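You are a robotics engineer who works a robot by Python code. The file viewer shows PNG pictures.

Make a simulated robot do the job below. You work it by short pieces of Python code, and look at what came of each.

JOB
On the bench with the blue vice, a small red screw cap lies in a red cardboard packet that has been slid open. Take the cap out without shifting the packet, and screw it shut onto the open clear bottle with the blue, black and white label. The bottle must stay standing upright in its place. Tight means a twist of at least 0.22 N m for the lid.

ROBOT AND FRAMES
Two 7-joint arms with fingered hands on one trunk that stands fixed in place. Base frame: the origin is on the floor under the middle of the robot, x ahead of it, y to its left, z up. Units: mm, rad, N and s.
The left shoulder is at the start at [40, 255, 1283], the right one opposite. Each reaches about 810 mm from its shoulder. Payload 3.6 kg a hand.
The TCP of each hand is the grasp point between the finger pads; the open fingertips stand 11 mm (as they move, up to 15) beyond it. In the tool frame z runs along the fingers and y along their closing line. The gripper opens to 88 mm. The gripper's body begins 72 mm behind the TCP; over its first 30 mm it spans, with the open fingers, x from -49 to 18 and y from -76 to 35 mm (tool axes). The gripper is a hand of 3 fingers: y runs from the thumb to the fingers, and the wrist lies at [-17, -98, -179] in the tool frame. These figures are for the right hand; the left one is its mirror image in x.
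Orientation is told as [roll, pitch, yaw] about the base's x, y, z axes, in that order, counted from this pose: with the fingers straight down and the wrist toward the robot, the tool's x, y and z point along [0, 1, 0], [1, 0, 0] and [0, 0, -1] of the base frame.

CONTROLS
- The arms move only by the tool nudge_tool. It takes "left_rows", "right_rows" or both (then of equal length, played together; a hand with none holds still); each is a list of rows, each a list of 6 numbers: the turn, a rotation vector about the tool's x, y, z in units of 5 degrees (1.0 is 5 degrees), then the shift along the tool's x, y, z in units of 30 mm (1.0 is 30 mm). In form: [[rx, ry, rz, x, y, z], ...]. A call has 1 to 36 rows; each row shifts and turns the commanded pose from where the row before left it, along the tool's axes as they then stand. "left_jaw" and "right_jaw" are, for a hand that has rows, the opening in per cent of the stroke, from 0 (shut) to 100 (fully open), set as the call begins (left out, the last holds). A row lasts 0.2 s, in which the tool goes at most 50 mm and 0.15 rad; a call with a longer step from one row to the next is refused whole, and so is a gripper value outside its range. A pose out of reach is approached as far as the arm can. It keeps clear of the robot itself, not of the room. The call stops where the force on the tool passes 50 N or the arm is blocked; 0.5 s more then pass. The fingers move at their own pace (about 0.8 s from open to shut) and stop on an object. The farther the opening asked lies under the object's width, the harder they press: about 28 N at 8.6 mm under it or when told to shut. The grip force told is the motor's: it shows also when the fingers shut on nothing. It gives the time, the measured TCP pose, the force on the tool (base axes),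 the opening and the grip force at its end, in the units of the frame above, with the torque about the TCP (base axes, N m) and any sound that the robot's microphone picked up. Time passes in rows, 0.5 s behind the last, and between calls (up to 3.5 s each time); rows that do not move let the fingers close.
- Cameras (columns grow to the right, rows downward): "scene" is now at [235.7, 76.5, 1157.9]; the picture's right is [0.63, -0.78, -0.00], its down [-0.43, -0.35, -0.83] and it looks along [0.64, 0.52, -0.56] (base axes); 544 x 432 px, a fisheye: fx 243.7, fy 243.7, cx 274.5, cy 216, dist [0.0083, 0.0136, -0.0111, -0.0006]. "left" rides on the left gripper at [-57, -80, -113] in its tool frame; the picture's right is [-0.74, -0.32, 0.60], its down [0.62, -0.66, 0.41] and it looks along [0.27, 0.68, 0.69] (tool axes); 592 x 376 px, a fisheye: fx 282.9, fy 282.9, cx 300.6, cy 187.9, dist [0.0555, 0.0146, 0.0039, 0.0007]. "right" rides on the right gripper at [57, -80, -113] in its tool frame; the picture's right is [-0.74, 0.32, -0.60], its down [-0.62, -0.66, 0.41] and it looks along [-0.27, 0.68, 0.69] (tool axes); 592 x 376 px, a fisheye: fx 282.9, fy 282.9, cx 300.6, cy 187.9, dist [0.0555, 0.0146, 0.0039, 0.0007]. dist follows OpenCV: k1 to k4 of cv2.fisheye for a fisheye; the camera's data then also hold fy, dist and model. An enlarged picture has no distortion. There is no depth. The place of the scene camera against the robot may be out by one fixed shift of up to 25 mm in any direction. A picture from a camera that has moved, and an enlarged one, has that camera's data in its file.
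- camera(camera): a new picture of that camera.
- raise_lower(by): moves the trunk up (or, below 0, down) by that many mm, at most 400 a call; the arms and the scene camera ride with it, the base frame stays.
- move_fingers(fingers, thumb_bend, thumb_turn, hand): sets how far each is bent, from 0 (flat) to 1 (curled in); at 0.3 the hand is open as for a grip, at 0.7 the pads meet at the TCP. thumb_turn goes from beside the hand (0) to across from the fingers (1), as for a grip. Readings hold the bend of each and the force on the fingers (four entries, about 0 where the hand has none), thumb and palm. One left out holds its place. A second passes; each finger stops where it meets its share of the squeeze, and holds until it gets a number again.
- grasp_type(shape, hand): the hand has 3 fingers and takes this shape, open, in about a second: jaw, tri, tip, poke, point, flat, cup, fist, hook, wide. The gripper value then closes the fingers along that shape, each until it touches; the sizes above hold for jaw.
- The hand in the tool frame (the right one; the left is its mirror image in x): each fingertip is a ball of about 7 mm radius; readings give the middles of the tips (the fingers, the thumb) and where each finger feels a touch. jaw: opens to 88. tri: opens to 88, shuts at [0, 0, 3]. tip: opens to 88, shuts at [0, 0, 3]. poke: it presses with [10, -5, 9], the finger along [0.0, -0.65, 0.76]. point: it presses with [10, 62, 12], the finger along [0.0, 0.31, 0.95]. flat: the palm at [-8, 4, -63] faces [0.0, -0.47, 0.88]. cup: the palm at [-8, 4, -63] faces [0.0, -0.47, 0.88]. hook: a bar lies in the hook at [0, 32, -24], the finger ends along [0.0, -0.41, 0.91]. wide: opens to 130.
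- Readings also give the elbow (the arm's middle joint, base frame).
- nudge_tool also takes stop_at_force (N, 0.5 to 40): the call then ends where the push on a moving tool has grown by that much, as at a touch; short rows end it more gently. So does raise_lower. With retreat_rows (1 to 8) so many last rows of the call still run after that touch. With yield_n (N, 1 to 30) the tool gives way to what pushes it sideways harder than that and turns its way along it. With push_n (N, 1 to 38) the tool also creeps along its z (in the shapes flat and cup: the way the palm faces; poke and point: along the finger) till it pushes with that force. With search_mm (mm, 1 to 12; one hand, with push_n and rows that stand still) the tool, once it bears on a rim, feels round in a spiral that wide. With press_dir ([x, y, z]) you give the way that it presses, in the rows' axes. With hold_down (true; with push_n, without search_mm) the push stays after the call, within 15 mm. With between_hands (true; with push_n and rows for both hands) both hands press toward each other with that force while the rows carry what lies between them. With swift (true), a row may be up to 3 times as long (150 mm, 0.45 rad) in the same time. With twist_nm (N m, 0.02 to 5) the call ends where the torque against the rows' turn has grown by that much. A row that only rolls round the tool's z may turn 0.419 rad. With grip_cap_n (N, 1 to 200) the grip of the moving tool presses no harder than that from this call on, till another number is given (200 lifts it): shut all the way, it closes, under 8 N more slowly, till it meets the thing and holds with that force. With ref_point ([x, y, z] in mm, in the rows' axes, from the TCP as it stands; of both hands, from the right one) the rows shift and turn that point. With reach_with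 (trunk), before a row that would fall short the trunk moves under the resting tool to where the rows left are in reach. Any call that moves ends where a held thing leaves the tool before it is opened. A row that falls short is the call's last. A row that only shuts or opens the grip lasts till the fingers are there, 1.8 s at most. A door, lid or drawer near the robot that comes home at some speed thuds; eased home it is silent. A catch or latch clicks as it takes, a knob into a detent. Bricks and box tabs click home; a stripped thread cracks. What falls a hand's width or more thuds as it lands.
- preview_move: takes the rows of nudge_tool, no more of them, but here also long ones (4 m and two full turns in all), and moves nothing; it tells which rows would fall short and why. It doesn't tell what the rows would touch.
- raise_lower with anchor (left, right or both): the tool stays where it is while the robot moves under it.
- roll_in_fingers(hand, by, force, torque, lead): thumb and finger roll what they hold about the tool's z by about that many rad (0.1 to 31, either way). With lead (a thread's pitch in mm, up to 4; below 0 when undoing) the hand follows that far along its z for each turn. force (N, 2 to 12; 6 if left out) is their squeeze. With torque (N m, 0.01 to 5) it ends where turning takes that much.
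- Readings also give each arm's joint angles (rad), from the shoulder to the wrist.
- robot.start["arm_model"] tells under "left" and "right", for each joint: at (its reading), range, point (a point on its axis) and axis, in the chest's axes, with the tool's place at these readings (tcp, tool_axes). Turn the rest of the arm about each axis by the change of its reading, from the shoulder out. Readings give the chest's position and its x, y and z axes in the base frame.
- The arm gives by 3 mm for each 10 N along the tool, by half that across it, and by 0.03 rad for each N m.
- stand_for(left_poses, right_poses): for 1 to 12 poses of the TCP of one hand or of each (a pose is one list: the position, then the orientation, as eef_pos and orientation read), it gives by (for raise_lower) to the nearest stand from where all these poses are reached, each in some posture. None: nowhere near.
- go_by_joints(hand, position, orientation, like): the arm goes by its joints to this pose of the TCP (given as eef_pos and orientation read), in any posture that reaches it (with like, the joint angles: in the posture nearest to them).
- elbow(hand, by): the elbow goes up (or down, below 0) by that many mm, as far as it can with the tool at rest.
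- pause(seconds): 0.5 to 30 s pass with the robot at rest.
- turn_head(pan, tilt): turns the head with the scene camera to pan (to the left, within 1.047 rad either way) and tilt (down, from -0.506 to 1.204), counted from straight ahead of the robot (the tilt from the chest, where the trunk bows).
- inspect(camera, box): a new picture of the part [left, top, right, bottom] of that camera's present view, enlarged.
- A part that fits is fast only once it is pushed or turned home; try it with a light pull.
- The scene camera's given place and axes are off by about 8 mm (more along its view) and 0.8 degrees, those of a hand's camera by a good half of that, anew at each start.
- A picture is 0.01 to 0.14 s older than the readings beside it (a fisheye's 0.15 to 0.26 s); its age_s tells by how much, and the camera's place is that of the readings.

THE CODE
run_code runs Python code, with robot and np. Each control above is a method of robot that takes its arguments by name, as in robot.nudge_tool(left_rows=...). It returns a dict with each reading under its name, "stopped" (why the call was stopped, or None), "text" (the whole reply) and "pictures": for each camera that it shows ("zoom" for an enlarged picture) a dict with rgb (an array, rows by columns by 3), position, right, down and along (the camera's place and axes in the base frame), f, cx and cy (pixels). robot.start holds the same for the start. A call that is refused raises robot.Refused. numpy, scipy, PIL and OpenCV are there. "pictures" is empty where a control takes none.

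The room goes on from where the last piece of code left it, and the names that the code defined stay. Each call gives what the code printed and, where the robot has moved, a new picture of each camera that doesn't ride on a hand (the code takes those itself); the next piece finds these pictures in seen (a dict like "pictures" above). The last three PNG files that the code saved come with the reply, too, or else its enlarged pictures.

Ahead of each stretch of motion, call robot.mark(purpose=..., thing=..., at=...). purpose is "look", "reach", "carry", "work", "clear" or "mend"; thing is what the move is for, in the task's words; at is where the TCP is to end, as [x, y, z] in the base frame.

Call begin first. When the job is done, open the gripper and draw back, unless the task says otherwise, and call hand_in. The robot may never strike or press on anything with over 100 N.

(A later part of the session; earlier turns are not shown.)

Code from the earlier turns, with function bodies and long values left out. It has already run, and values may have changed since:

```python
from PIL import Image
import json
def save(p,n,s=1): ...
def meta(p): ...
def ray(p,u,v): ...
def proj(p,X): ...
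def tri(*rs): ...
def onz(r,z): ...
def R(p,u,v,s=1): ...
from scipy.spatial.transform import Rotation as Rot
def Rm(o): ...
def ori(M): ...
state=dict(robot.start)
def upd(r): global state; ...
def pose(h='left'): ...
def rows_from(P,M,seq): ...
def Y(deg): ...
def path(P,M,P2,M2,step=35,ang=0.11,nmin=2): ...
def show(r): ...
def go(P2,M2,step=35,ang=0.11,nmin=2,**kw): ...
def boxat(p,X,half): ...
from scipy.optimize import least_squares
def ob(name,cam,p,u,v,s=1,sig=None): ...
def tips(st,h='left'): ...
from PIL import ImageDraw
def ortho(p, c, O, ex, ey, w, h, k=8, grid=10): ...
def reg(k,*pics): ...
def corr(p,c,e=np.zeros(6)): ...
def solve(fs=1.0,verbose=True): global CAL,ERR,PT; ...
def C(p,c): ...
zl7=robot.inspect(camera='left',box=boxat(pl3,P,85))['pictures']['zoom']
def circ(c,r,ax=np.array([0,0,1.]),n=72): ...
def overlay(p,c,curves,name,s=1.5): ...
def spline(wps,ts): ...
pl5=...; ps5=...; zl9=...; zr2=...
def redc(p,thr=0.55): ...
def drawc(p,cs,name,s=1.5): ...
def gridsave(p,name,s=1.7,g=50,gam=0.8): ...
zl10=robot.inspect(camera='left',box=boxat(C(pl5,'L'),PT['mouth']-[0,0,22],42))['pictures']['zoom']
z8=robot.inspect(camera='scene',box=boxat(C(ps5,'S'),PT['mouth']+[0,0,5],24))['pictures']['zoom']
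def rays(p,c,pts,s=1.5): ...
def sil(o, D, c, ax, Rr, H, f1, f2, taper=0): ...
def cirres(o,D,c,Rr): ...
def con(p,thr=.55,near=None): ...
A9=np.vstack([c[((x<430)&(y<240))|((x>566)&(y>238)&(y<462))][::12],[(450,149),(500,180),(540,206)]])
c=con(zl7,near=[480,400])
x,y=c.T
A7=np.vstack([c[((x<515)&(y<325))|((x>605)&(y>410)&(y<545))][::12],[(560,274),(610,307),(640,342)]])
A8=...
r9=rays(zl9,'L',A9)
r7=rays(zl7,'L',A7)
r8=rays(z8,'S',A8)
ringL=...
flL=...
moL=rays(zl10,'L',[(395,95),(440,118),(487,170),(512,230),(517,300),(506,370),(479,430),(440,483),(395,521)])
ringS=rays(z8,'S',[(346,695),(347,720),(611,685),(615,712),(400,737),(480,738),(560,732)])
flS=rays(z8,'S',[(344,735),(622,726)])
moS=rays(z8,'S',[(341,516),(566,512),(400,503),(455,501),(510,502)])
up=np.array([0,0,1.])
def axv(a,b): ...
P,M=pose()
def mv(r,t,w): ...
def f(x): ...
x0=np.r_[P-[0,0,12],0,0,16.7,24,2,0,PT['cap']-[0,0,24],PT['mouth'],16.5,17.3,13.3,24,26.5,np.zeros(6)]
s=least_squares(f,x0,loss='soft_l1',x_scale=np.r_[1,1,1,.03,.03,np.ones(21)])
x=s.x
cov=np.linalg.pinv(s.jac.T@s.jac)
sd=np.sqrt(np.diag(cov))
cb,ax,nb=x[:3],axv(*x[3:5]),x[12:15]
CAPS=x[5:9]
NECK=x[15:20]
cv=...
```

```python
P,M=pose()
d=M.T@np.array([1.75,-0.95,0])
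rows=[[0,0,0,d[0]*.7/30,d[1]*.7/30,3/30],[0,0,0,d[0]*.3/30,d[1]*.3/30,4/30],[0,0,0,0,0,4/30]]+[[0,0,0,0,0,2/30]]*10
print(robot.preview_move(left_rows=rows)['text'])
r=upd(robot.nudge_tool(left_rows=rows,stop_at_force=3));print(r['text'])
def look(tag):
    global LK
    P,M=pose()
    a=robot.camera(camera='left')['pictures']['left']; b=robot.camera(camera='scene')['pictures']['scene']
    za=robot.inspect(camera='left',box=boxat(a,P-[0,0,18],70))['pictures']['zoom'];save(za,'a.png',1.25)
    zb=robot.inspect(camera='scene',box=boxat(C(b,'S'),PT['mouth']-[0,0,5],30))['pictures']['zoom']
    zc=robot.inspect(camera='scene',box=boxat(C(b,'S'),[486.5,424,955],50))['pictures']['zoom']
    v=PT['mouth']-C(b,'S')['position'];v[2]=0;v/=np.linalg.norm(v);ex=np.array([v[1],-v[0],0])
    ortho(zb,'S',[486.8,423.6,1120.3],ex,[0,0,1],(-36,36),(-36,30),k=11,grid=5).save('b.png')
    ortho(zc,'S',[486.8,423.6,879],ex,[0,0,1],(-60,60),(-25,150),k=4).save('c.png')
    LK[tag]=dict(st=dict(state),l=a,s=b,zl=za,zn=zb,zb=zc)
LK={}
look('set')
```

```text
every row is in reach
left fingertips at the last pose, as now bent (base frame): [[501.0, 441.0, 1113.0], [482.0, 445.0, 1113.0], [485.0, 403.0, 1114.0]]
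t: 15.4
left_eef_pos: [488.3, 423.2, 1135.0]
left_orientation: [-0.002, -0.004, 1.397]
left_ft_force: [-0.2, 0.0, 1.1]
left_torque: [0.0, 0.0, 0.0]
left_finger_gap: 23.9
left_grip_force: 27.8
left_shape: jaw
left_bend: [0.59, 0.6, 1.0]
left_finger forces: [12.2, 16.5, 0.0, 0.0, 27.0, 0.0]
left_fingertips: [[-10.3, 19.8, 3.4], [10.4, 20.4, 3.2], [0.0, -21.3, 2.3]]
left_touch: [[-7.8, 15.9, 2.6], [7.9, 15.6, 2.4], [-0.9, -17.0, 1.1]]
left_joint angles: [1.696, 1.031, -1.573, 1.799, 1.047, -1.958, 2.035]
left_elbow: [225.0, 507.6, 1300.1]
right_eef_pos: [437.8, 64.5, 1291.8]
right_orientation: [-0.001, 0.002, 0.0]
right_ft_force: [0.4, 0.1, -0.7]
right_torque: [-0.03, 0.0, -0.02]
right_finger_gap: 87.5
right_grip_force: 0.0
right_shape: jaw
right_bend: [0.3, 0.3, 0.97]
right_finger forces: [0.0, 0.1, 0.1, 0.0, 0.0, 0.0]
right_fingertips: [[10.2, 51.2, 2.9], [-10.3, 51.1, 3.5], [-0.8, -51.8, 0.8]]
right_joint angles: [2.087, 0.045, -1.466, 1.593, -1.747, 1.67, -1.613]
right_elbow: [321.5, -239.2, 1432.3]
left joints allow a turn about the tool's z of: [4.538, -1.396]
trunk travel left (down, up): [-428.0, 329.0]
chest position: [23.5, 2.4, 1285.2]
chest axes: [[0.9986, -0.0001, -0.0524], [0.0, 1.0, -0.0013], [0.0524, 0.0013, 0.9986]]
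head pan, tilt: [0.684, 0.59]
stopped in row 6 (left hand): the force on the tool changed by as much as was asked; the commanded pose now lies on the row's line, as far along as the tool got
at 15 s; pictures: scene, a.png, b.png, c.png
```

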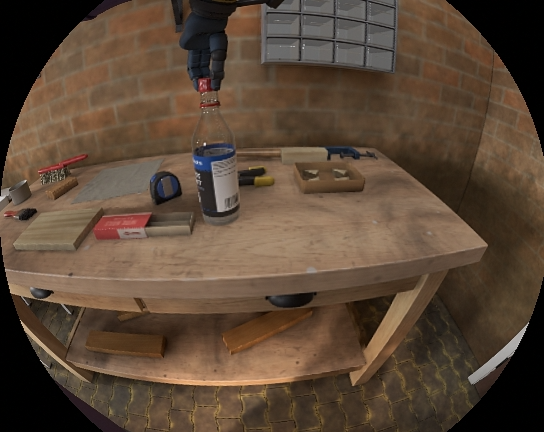

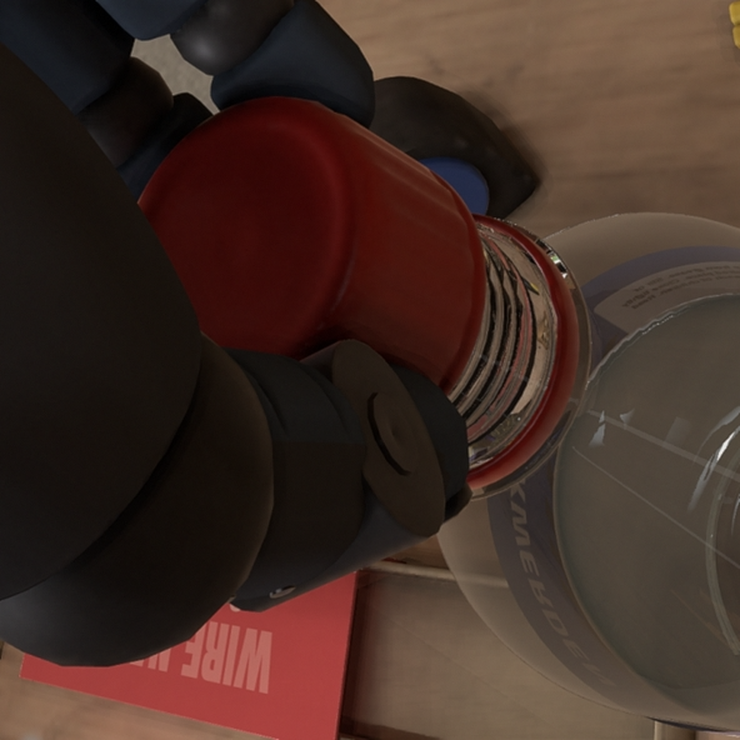

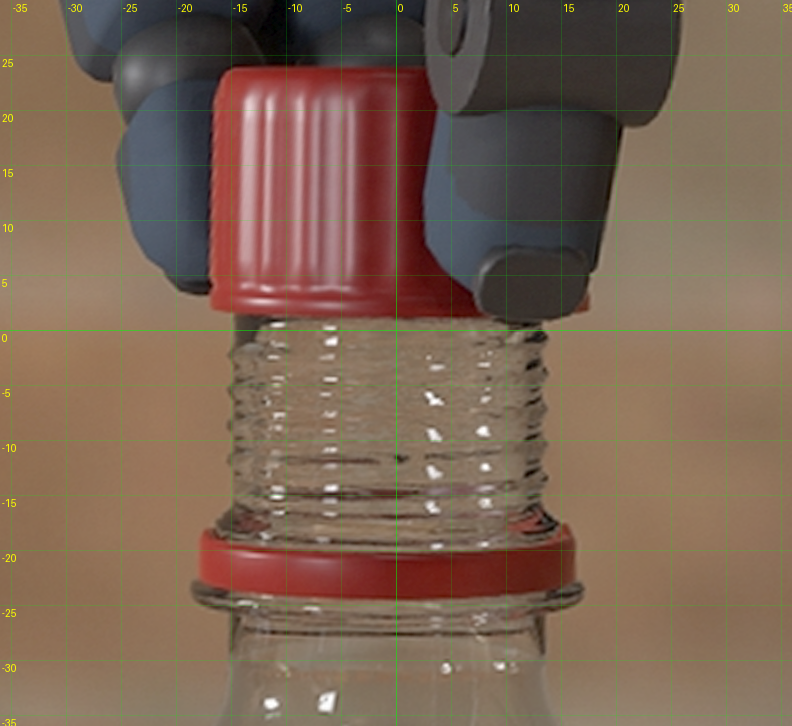

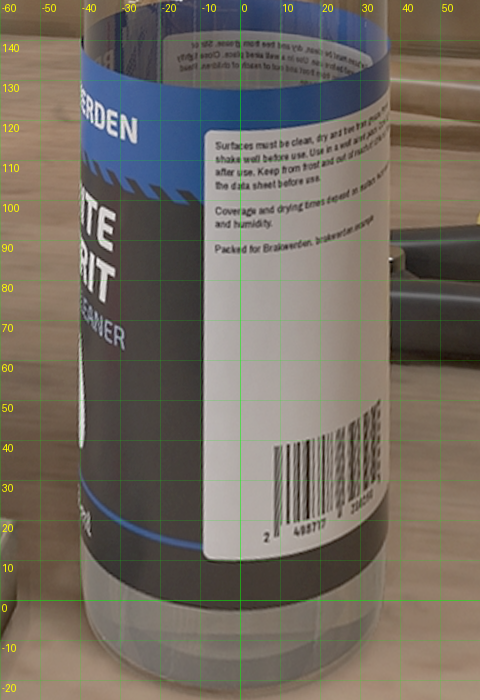

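```python
k=LK['set']
zl11=robot.inspect(camera='left',box=boxat(k['l'],pose()[0]-[0,0,10],56))['pictures']['zoom'];gridsave(zl11,'a.png',1.5,gam=.7)
z9=robot.inspect(camera='scene',box=boxat(C(k['s'],'S'),PT['mouth']-[0,0,2],20))['pictures']['zoom'];gridsave(z9,'b.png',1.5)
```

```text
at 15 s; pictures: a.png, b.png
```

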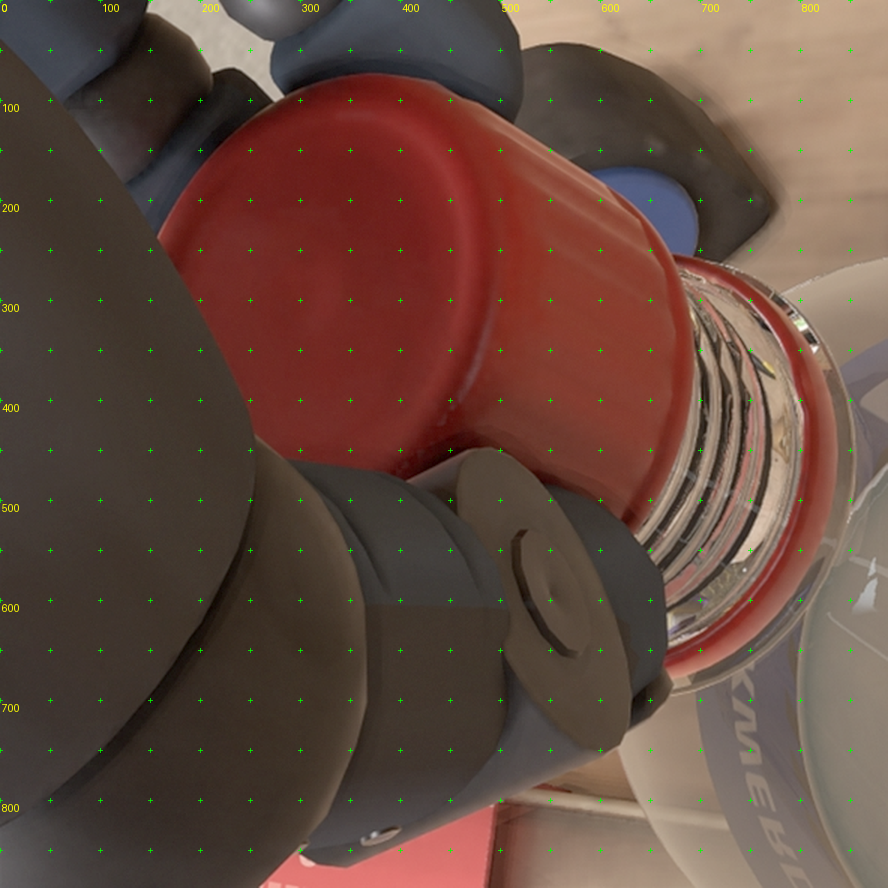

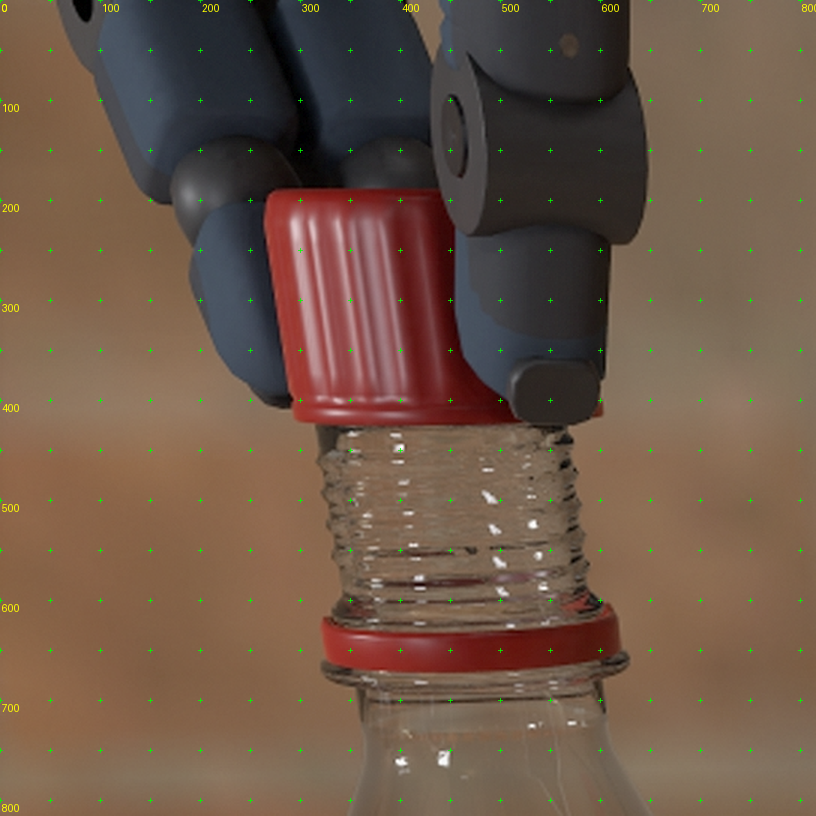

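```python
q9=rays(zl11,'L',[(160,236),(185,190),(215,152),(260,112),(310,85),(370,73),(425,80),(480,106),(540,146),(600,184),(645,220),(675,270),(692,340),(692,400),(676,460),(640,520)])
q8=rays(z9,'S',[(265,210),(272,260),(281,330),(289,390),(294,415),(290,189),(350,188),(420,189),(340,423),(420,425),(490,423),(602,412),(602,403)])
qrL=rays(zl11,'L',[(680,255),(720,267),(760,292),(800,338),(824,390),(836,460),(828,525),(802,585),(765,630),(720,661),(680,677)])
qfL=rays(zl11,'L',[(780,293),(817,335),(843,390),(855,460),(847,530),(818,595),(775,648),(730,678),(680,694)])
qrS=rays(z9,'S',[(322,625),(326,652),(618,615),(621,645),(400,669),(480,671),(560,666)])
qfS=rays(z9,'S',[(321,668),(629,660)])
qmS=rays(z9,'S',[(316,430),(571,428)])
xp=x.copy()
def f2(y):
    cb=y[:3];ax=axv(*y[3:5]);nb=y[5:8];t=y[8:11];w=y[11:14];Rr,H,f1,tp=CAPS;Rg,Rf,Rmo,dzr,dzf=NECK
    m=lambda r:mv(r,t,w)
    return np.concatenate([sil(*m(q9),cb,ax,Rr,H,f1,.4,tp)/.12,sil(*q8,cb,ax,Rr,H,f1,.4,tp)/.12,sil(*m(qrL),nb-up*dzr,up,Rg,4,.5,.5)/.2,sil(*qrS,nb-up*dzr,up,Rg,4,.5,.5)/.15,
      sil(*m(qfL),nb-up*dzf,up,Rf,1.5,.5,.5)/.2,sil(*qfS,nb-up*dzf,up,Rf,1.5,.5,.5)/.15,sil(*qmS,nb-up*6,up,Rmo,9,.3,.3)/.15,t/4,(w-xp[23:26])/.2,(nb-PT['mouth'])/3])
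P,M=pose()
s=least_squares(f2,np.r_[P-[0,0,13],0,0,PT['mouth'],np.zeros(6)],loss='soft_l1',x_scale=np.r_[1,1,1,.03,.03,np.ones(9)]);y=s.x
print(s.cost,len(s.fun),y);print(s.fun.round(1))
print('cap bottom - mouth',y[:3]-y[5:8],'tilt',np.degrees(y[3:5]),'in tool',(y[:3]-y[8:11]-P)@M,np.degrees(-axv(*y[3:5])@M))
```

```text
13.838093369929835 69 [ 486.371  422.601 1122.239    0.028    0.016  485.817  423.401 1122.022
   -1.73     0.237   -4.174    0.039    0.837    0.025]
[-0.6  0.1  0.2  0.4  0.4 -0.4 -0.4  1.  -0.1 -0.2 -0.3 -0.8 -0.3  1.1
  0.9 -1.4  0.3 -0.2 -0.1 -0.2 -1.7 -0.2  0.1 -0.4 -0.1  0.4 -0.7 -1.1
  0.   0.2  0.7  0.4 -0.8 -0.8  0.3  1.2  1.4  0.9  0.1 -0.3  0.4  0.9
  0.5  0.4 -1.4 -0.1  1.   0.9 -0.4 -0.9 -0.5  0.1 -0.1  0.2 -0.1 -0.6
  2.1  0.   0.2  2.2 -0.4  0.1 -1.  -0.2  0.1  0.  -0.2 -0.5  0.3]
cap bottom - mouth [ 0.554 -0.8    0.217] tilt [1.621 0.914] in tool [ 0.068 -0.892  8.584] [ 1.552 -1.409 57.257]
at 15 s; pictures: none, as the robot has not moved
```

```python
d=M.T@np.array([-0.6,0.85,0])
rows=[[0,0,0,d[0]/30,d[1]/30,-0.4/30],[0]*6]+[[0,0,0,0,0,1.0/30]]*3+[[0,0,0,0,0,2/30]]*9
r=upd(robot.nudge_tool(left_rows=rows,stop_at_force=4));show(r)
look('set2')
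```

```text
t 18.8
stopped stopped in row 14 (left hand): the force on the tool changed by as much as was asked; the commanded pose now lies on the row's line, as far along as the tool got
left_eef_pos [486.9, 425.5, 1120.1]
left_orientation [-0.002, -0.004, 1.397]
left_ft_force [0.7, 0.5, 0.6]
left_torque [0.07, -0.03, 0.0]
left_finger_gap 23.9
left_grip_force 27.9
left_fingertips [[-10.3, 19.8, 3.4], [10.4, 20.4, 3.2], [0.0, -21.3, 2.3]]
left_finger forces [12.8, 16.5, 0.0, 0.0, 26.7, 0.0]
left_joint angles [1.662, 1.038, -1.576, 1.808, 1.028, -1.936, 2.053]
chest position [23.6, 2.4, 1285.1]
at 19 s; pictures: scene, a.png, b.png, c.png
```

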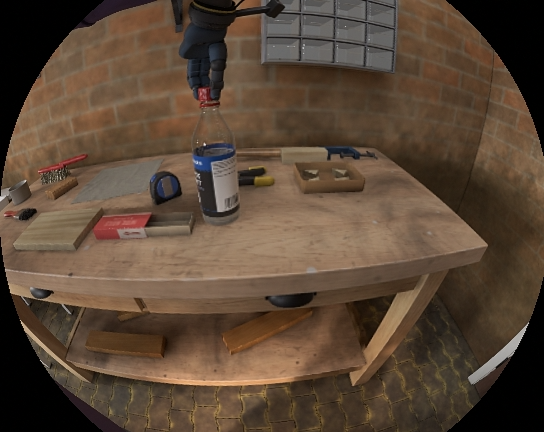

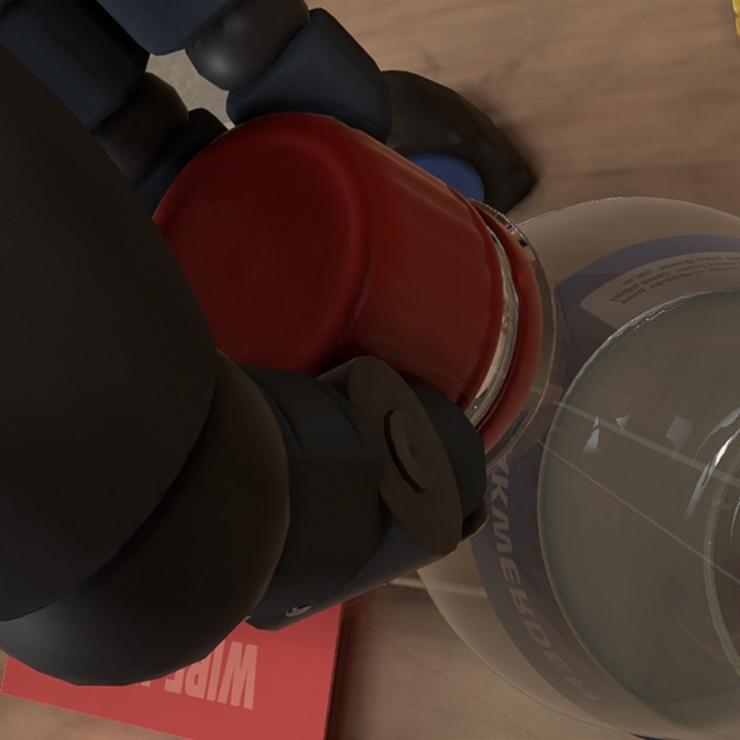

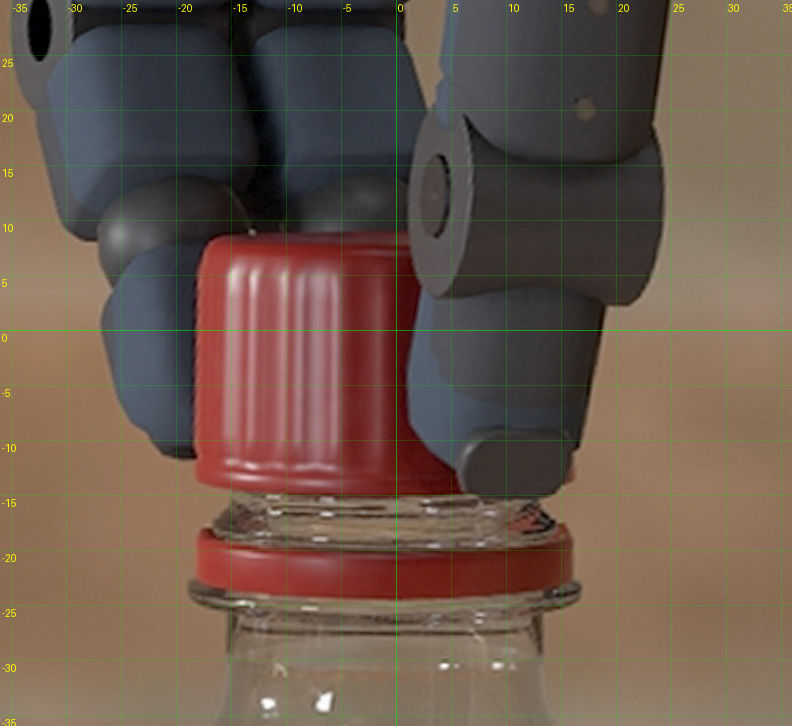

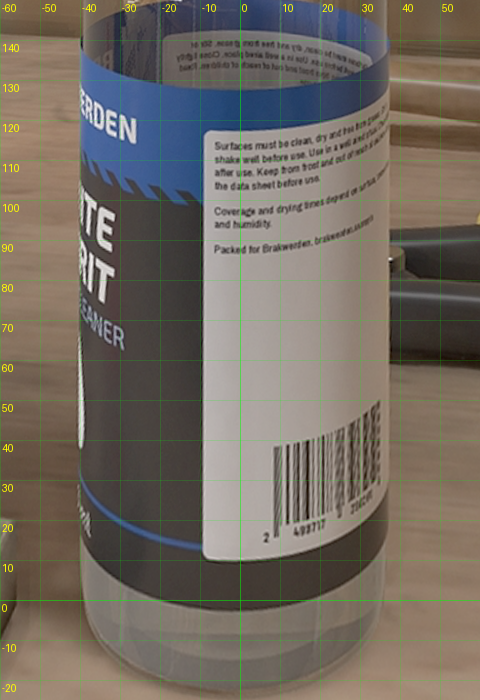

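```python
def turn_rows(deg,step=10):
    n=max(2,int(np.ceil(abs(deg)/step))+1);w=np.ones(n);w[0]=w[-1]=.5;w*=deg/w.sum()
    return [[0,0,float(a/5),0,0,0] for a in w]
robot.mark(purpose='work',thing='red screw cap',at=[487,425,1117])
rows=[[0]*6]*2+turn_rows(110)
print(robot.preview_move(left_rows=turn_rows(240))['text'])
r=upd(robot.nudge_tool(left_rows=rows,push_n=12,twist_nm=0.12,hold_down=True));print(r['text'])
look('t1')
```

```text
every row is in reach
left fingertips at the last pose, as now bent (base frame): [[465.0, 427.0, 1116.0], [472.0, 408.0, 1116.0], [507.0, 431.0, 1117.0]]
t: 22.1
left_eef_pos: [488.0, 423.7, 1117.0]
left_orientation: [0.001, -0.009, -0.523]
left_ft_force: [0.7, 1.2, 11.0]
left_still pressing with: 12
left_torque: [-0.01, -0.01, 0.02]
left_finger_gap: 23.9
left_grip_force: 27.9
left_shape: jaw
left_bend: [0.6, 0.6, 1.0]
left_finger forces: [10.2, 20.4, 0.0, 0.0, 27.8, 0.1]
left_fingertips: [[-10.2, 19.6, 2.9], [10.1, 18.9, 2.5], [0.5, -21.2, 2.1]]
left_touch: [[-7.1, 15.1, 2.5], [8.8, 14.5, 2.4], [0.3, -16.9, 2.2]]
left_joint angles: [1.552, 1.379, -1.454, 1.723, 1.693, -0.976, -0.216]
left_elbow: [126.9, 552.4, 1282.7]
right_eef_pos: [437.1, 63.8, 1290.7]
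right_orientation: [-0.001, 0.002, 0.0]
right_ft_force: [-0.6, -0.4, -0.9]
right_torque: [-0.02, 0.0, 0.02]
right_finger_gap: 87.5
right_grip_force: 0.0
right_shape: jaw
right_bend: [0.3, 0.3, 0.97]
right_finger forces: [0.0, 0.0, 0.1, 0.0, 0.0, 0.0]
right_fingertips: [[10.2, 51.2, 2.9], [-10.3, 51.1, 3.5], [-0.8, -51.8, 0.8]]
right_joint angles: [2.087, 0.045, -1.466, 1.59, -1.749, 1.67, -1.614]
right_elbow: [317.1, -239.8, 1428.3]
left joints allow a turn about the tool's z of: [2.618, -3.142]
trunk travel left (down, up): [-428.0, 329.0]
chest position: [23.1, 0.8, 1285.6]
chest axes: [[0.9987, 0.0, -0.0516], [0.0, 1.0, -0.001], [0.0516, 0.001, 0.9987]]
head pan, tilt: [0.684, 0.59]
at 22 s; pictures: scene, a.png, b.png, c.png
```

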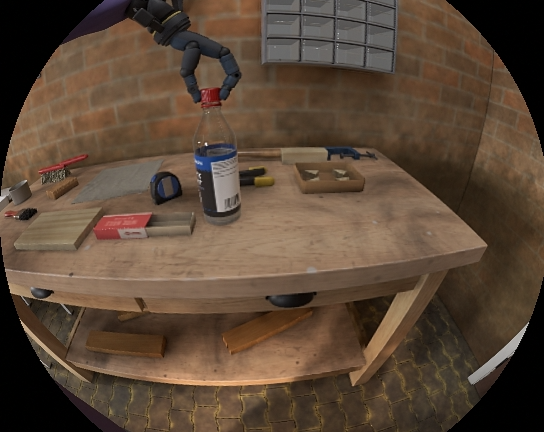

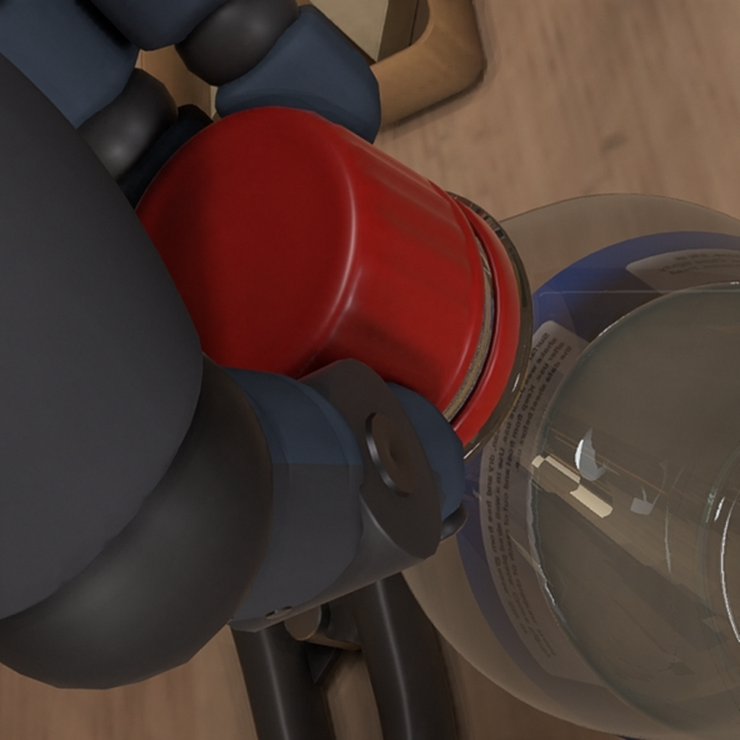

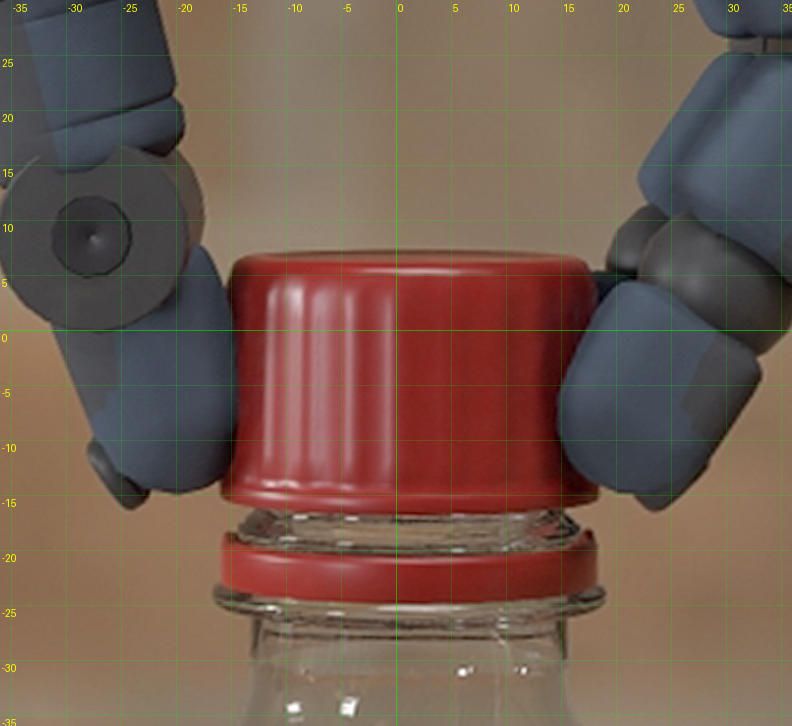

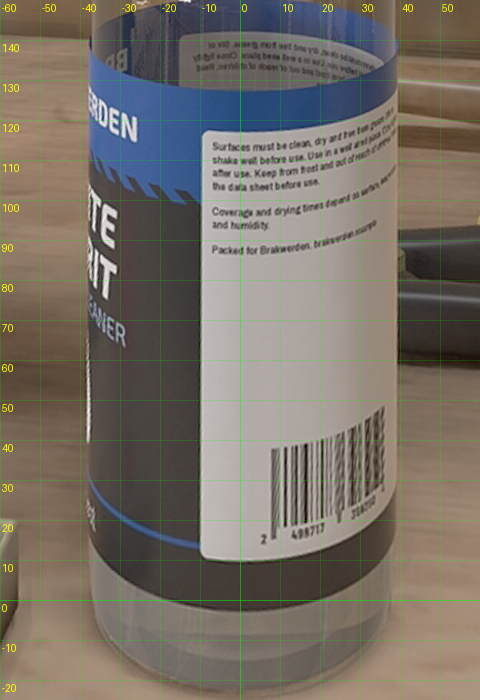

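```python
rows=turn_rows(125)
print(robot.preview_move(left_rows=rows)['text'])
r=upd(robot.nudge_tool(left_rows=rows,push_n=16,twist_nm=0.12,hold_down=True));print(r['text'])
look('t2')
```

```text
every row is in reach
left fingertips at the last pose, as now bent (base frame): [[466.0, 425.0, 1107.0], [475.0, 407.0, 1107.0], [507.0, 432.0, 1108.0]]
t: 25.2
left_eef_pos: [488.3, 423.1, 1115.3]
left_orientation: [0.004, 0.005, -2.708]
left_ft_force: [1.6, 0.4, 15.2]
left_still pressing with: 16
left_torque: [0.0, 0.01, 0.04]
left_finger_gap: 23.4
left_grip_force: 28.3
left_shape: jaw
left_bend: [0.6, 0.6, 1.0]
left_finger forces: [12.5, 17.7, 0.0, 0.1, 29.5, 0.0]
left_fingertips: [[-10.2, 19.6, 2.9], [10.1, 18.9, 2.5], [0.0, -21.6, 1.5]]
left_touch: [[-7.0, 14.7, 2.7], [7.5, 15.7, 2.6], [-1.4, -16.9, 2.5]]
left_joint angles: [1.777, 0.712, -1.918, 0.805, 2.154, -2.037, -2.587]
left_elbow: [289.7, 441.8, 1314.5]
right_eef_pos: [437.3, 63.0, 1292.3]
right_orientation: [-0.001, 0.002, 0.0]
right_ft_force: [0.1, 1.0, 0.2]
right_torque: [0.01, -0.05, 0.01]
right_finger_gap: 87.5
right_grip_force: 0.0
right_shape: jaw
right_bend: [0.3, 0.3, 0.97]
right_finger forces: [0.0, 0.1, 0.0, 0.0, 0.1, 0.0]
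right_fingertips: [[10.2, 51.2, 2.9], [-10.3, 51.1, 3.5], [-0.8, -51.8, 0.8]]
right_joint angles: [2.087, 0.044, -1.466, 1.592, -1.749, 1.67, -1.613]
right_elbow: [318.4, -237.7, 1429.1]
left joints allow a turn about the tool's z of: [0.349, -5.411]
trunk travel left (down, up): [-428.0, 329.0]
chest position: [23.1, 0.9, 1286.3]
chest axes: [[0.9987, 0.0001, -0.0519], [-0.0001, 1.0, -0.0002], [0.0519, 0.0002, 0.9987]]
head pan, tilt: [0.684, 0.59]
at 25 s; pictures: scene, a.png, b.png, c.png
```

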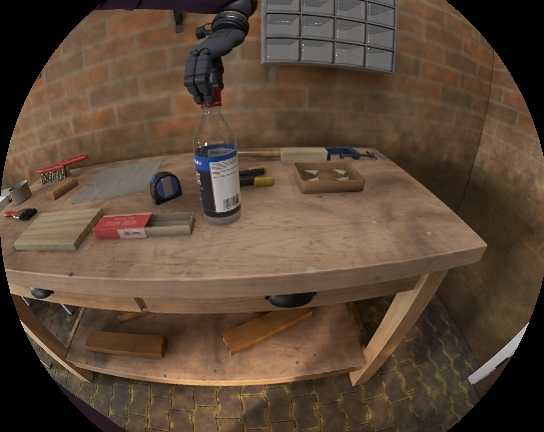

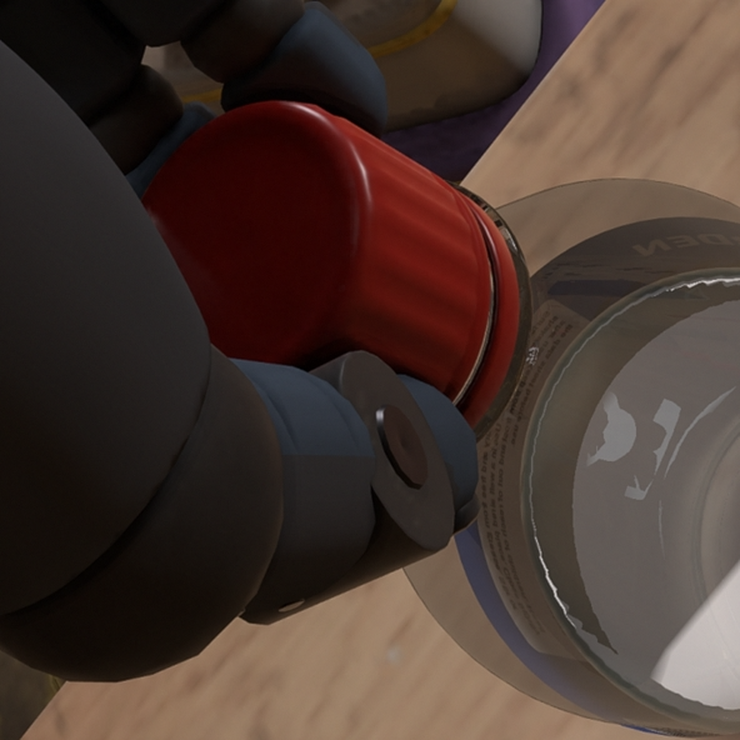

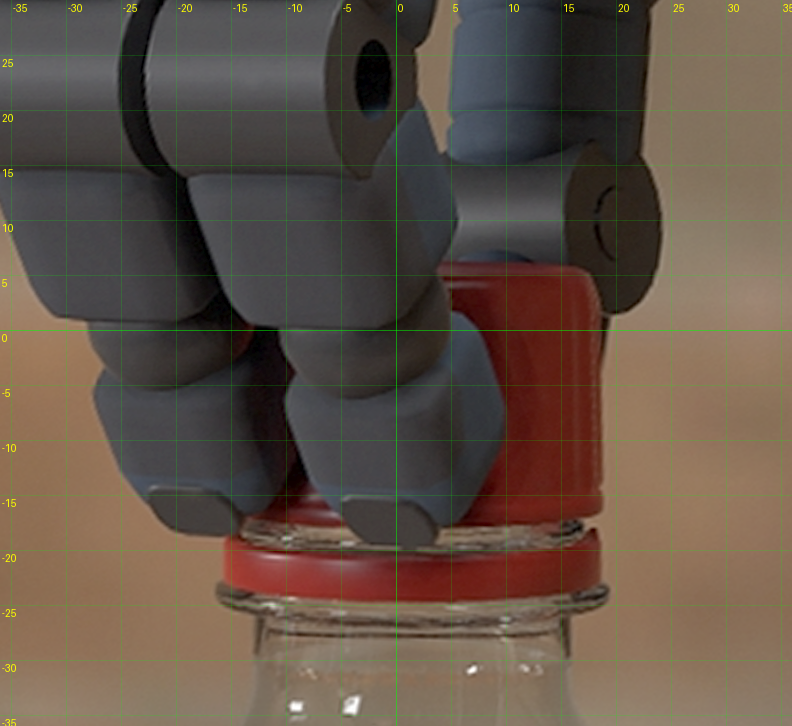

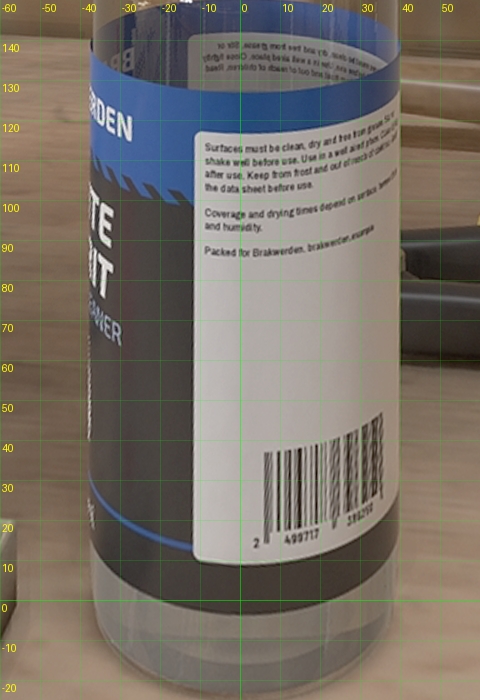

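```python
import re
def cmd_pos():
    t=robot.preview_move(left_rows=[[0]*6])['text'];T=np.array(json.loads(re.search(r'\(base frame\): (\[\[.*\]\])',t).group(1)))
    P,M=pose();return (T-np.array(state['left_fingertips'])@M.T).mean(0)
Pc=cmd_pos();P,M=pose();print('commanded',Pc,'measured',P)
dz=(P[2]+1.0)-Pc[2]
r=upd(robot.nudge_tool(left_rows=[[0,0,0,0,0,-dz*.55/30],[0,0,0,0,0,-dz*.45/30]]));show(r);print(cmd_pos())
```

```text
commanded [ 487.778  424.34  1106.995] measured [ 488.3  423.1 1115.3]
t 26.3
stopped None
left_eef_pos [487.9, 424.7, 1117.1]
left_orientation [0.003, 0.003, -2.709]
left_ft_force [0.0, 0.2, -1.4]
left_torque [0.0, 0.03, 0.0]
left_finger_gap 23.0
left_grip_force 28.2
left_fingertips [[-10.2, 19.6, 2.9], [10.1, 18.9, 2.5], [0.0, -21.6, 1.5]]
left_finger forces [11.6, 17.3, 0.0, 0.0, 26.7, 0.1]
left_joint angles [1.84, 0.7, -2.061, 0.81, 2.246, -2.005, -2.613]
chest position [22.6, 2.7, 1284.2]
[ 487.786  424.001 1116.65 ]
at 26 s; pictures: scene
```

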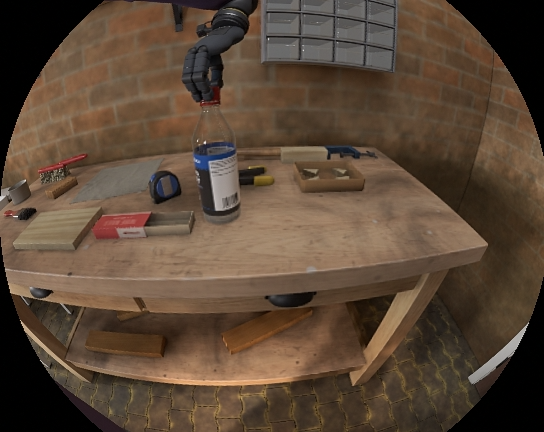

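```python
robot.mark(purpose='reach',thing='red screw cap',at=[488,424,1116])
back=turn_rows(-245,step=15)
rows=[[0,0,0,0,0,0.8/30],[0]*6,[0]*6]+back
print(robot.preview_move(left_rows=rows)['text'])
r=upd(robot.nudge_tool(left_rows=rows,left_jaw=64));show(r);print(cmd_pos())
look('re1')
```

```text
every row is in reach
left fingertips at the last pose, as now bent (base frame): [[498.0, 443.0, 1113.0], [478.0, 443.0, 1113.0], [487.0, 402.0, 1114.0]]
t 31.8
stopped None
left_eef_pos [488.8, 424.3, 1116.0]
left_orientation [-0.004, -0.001, 1.568]
left_ft_force [-0.3, -0.4, 0.1]
left_torque [-0.02, 0.0, -0.03]
left_finger_gap 56.3
left_grip_force 0.1
left_fingertips [[-9.9, 34.6, 3.8], [10.5, 35.1, 3.3], [-0.3, -36.3, 3.0]]
left_finger forces [0.1, 0.1, 0.0, 0.0, 0.0, 0.1]
left_joint angles [2.028, 0.93, -2.094, 1.735, 1.292, -1.778, 2.292]
chest position [21.7, 1.7, 1285.5]
[ 487.722  424.196 1116.356]
at 32 s; pictures: scene, a.png, b.png, c.png
```

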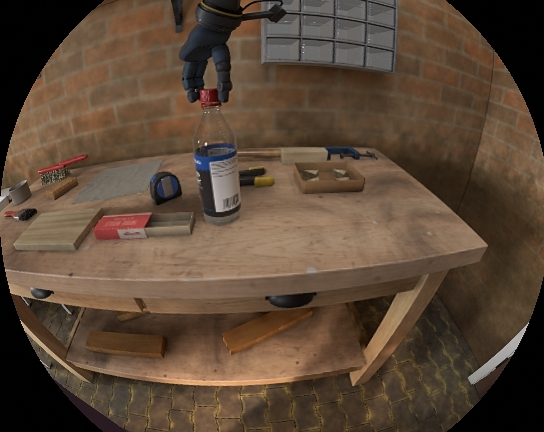

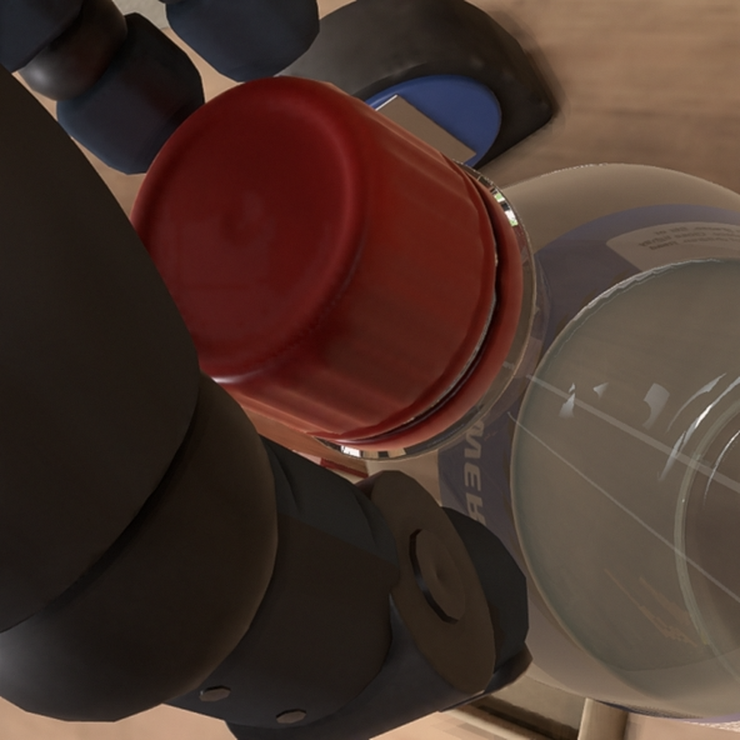

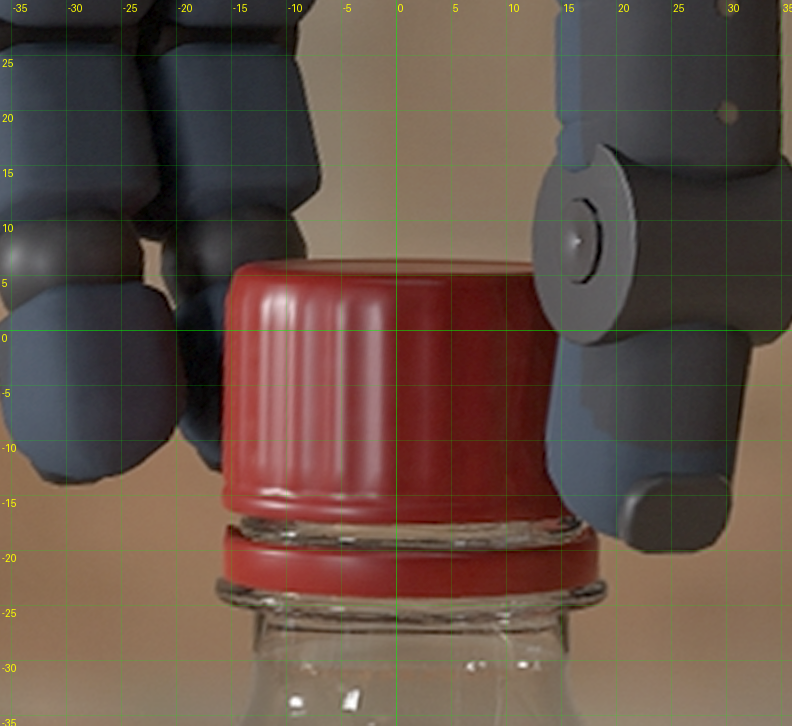

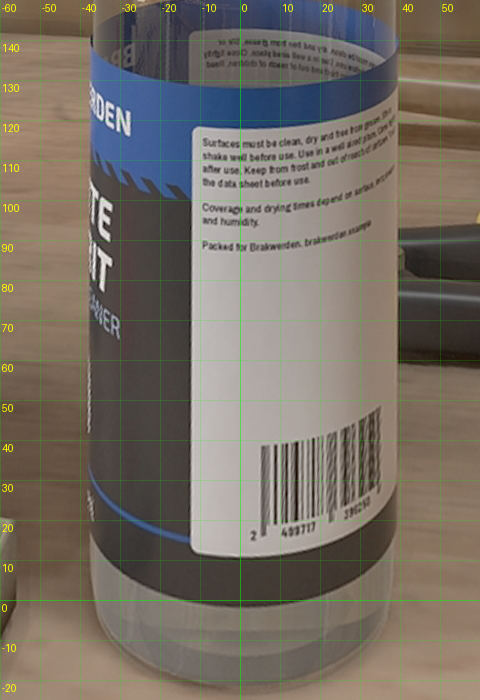

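```python
def capfit(tag,pts,s=1.25):
    k=LK[tag];st=k['st'];P=np.array(st['left_eef_pos']);M=Rm(st['left_orientation'])
    o,D=rays(k['zl'],'L',pts,s)
    o=(o-k['zl']['position'])@M+np.array([-56.7,-80.3,-113.2]);D=D@M
    Rr,H,f1,tp=CAPS
    g=lambda c: np.r_[sil(o,D,c,np.array([0,0,-1.]),Rr,H,f1,.4,tp)/.15,(c[2]-ZG)/.5]
    r=least_squares(g,[0,0,12.],loss='soft_l1');return r.x,r.cost
ZG=12.5
print(capfit('t1',[(137,210),(180,148),(225,116),(270,106),(320,116),(400,160),(445,190)]))
print(capfit('t2',[(145,197),(185,140),(230,110),(280,100),(330,112),(400,152),(450,184)]))
print(capfit('set2',[(155,215),(190,162),(240,122),(290,111),(340,123),(410,161),(465,196)]))
print(capfit('re1',[(133,215),(150,170),(190,115),(235,85),(280,76),(330,86),(400,125),(450,157),(215,383),(260,407),(310,432)]))
```

```text
(array([ 0.986,  1.849, 12.265]), np.float64(2.811299028755545))
(array([ 0.845,  2.467, 12.238]), np.float64(3.3982996262250964))
(array([-0.494,  1.051, 12.305]), np.float64(3.1642501803835765))
(array([-4.498, -0.143, 10.233]), np.float64(11.150452995728584))
at 32 s; pictures: none, as the robot has not moved
```

```python
AT=np.array([[-0.735,-0.319,0.599],[0.624,-0.664,0.411],[0.267,0.676,0.687]])
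def toolcam(p):
    q=dict(p);q.update(position=np.array([-56.7,-80.3,-113.2]),right=AT[0],down=AT[1],along=AT[2]);return corr(q,CAL['L'])
def capfit(tag,pts,zg,s=1.25):
    q=toolcam(LK[tag]['zl']);o=q['position'];D=np.array([R(q,u,v,s)[1] for u,v in pts]);Rr,H,f1,tp=CAPS
    g=lambda c: sil(o,D,np.r_[c,zg],np.array([0,0,-1.]),Rr,H,f1,.4,tp)/.15
    r=least_squares(g,[0,0.],loss='soft_l1');return r.x,round(r.cost,1),LK[tag]['zl']['cx'],LK[tag]['zl']['cy']
print(capfit('t1',[(137,210),(180,148),(225,116),(270,106),(320,116),(400,160),(445,190)],11.5))
print(capfit('t2',[(145,197),(185,140),(230,110),(280,100),(330,112),(400,152),(450,184)],11.5))
print(capfit('set2',[(155,215),(190,162),(240,122),(290,111),(340,123),(410,161),(465,196)],12))
for zg in (9,10.8,12): print(capfit('re1',[(133,215),(150,170),(190,115),(235,85),(280,76),(330,86),(400,125),(450,157),(215,383),(260,407),(310,432)],zg))
k=LK['re1'];P,M=pose()
v=PT['mouth']-C(k['s'],'S')['position'];v[2]=0;v/=np.linalg.norm(v);ex=np.array([v[1],-v[0],0])
print('ex in tool',ex@M)
for tag in ('set2','re1'):
    T=tips(LK[tag]['st']);print(tag,(T-[486.8,423.6,1120.3])@ex,(T-[486.8,423.6,1120.3])@v,(np.array(LK[tag]['st']['left_eef_pos'])-[486.8,423.6,1120.3])@ex)
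```

```text
(array([0.087, 1.213]), np.float64(2.2), 211.3, 27.2)
(array([0.162, 1.467]), np.float64(2.5), 215.7, 23.2)
(array([-0.501,  0.948]), np.float64(3.0), 219.8, 31.2)
(array([-4.942, -0.665]), np.float64(7.1), 198.4, 23.2)
(array([-4.007,  1.021]), np.float64(9.7), 198.4, 23.2)
(array([-3.366,  2.145]), np.float64(15.5), 198.4, 23.2)
ex in tool [-0.813 -0.582  0.003]
set2 [ -0.37  -19.269   8.239] [ 23.924  15.457 -17.567] -1.0289291855788614
re1 [-10.862 -27.743  22.592] [ 35.647  24.18  -27.599] 1.2141599390839442
at 32 s; pictures: none, as the robot has not moved
```

```python
r=upd(robot.nudge_tool(left_rows=[[0,0,0,-3.6/30,0.2/30,-1.6/30]],left_jaw=47));show(r)
r=upd(robot.nudge_tool(left_rows=[[0]*6]*3,left_jaw=0));show(r);print(r.get('left_touch'),r.get('left_mean force'))
look('g2')
```

```text
t 32.5
stopped None
left_eef_pos [492.4, 424.5, 1118.2]
left_orientation [-0.004, 0.0, 1.565]
left_ft_force [-0.8, -0.6, -0.6]
left_torque [-0.01, -0.02, 0.01]
left_finger_gap 46.2
left_grip_force 0.2
left_fingertips [[-9.9, 29.3, 3.1], [9.7, 29.5, 3.6], [-0.7, -32.5, 3.4]]
left_finger forces [0.1, 0.0, 0.1, 0.0, 0.0, 0.0]
left_joint angles [2.026, 0.922, -2.089, 1.717, 1.293, -1.777, 2.279]
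chest position [21.6, 1.6, 1285.5]
t 34.0
stopped None
left_eef_pos [491.9, 424.3, 1118.1]
left_orientation [-0.004, 0.0, 1.565]
left_ft_force [-1.6, 0.3, 0.2]
left_torque [-0.03, 0.02, 0.01]
left_finger_gap 24.1
left_grip_force 19.8
left_fingertips [[-8.9, 20.4, 3.2], [10.2, 20.6, 3.1], [-0.4, -20.6, 1.9]]
left_finger forces [10.7, 14.8, 0.0, 0.1, 25.2, 0.0]
left_joint angles [2.026, 0.922, -2.091, 1.719, 1.293, -1.777, 2.281]
chest position [21.6, 1.6, 1285.5]
[[-7.2, 15.8, 3.1], [6.8, 16.9, 3.3], [-0.2, -16.3, 2.2]] [-0.02, 0.13, 0.2]
at 34 s; pictures: scene, a.png, b.png, c.png
```

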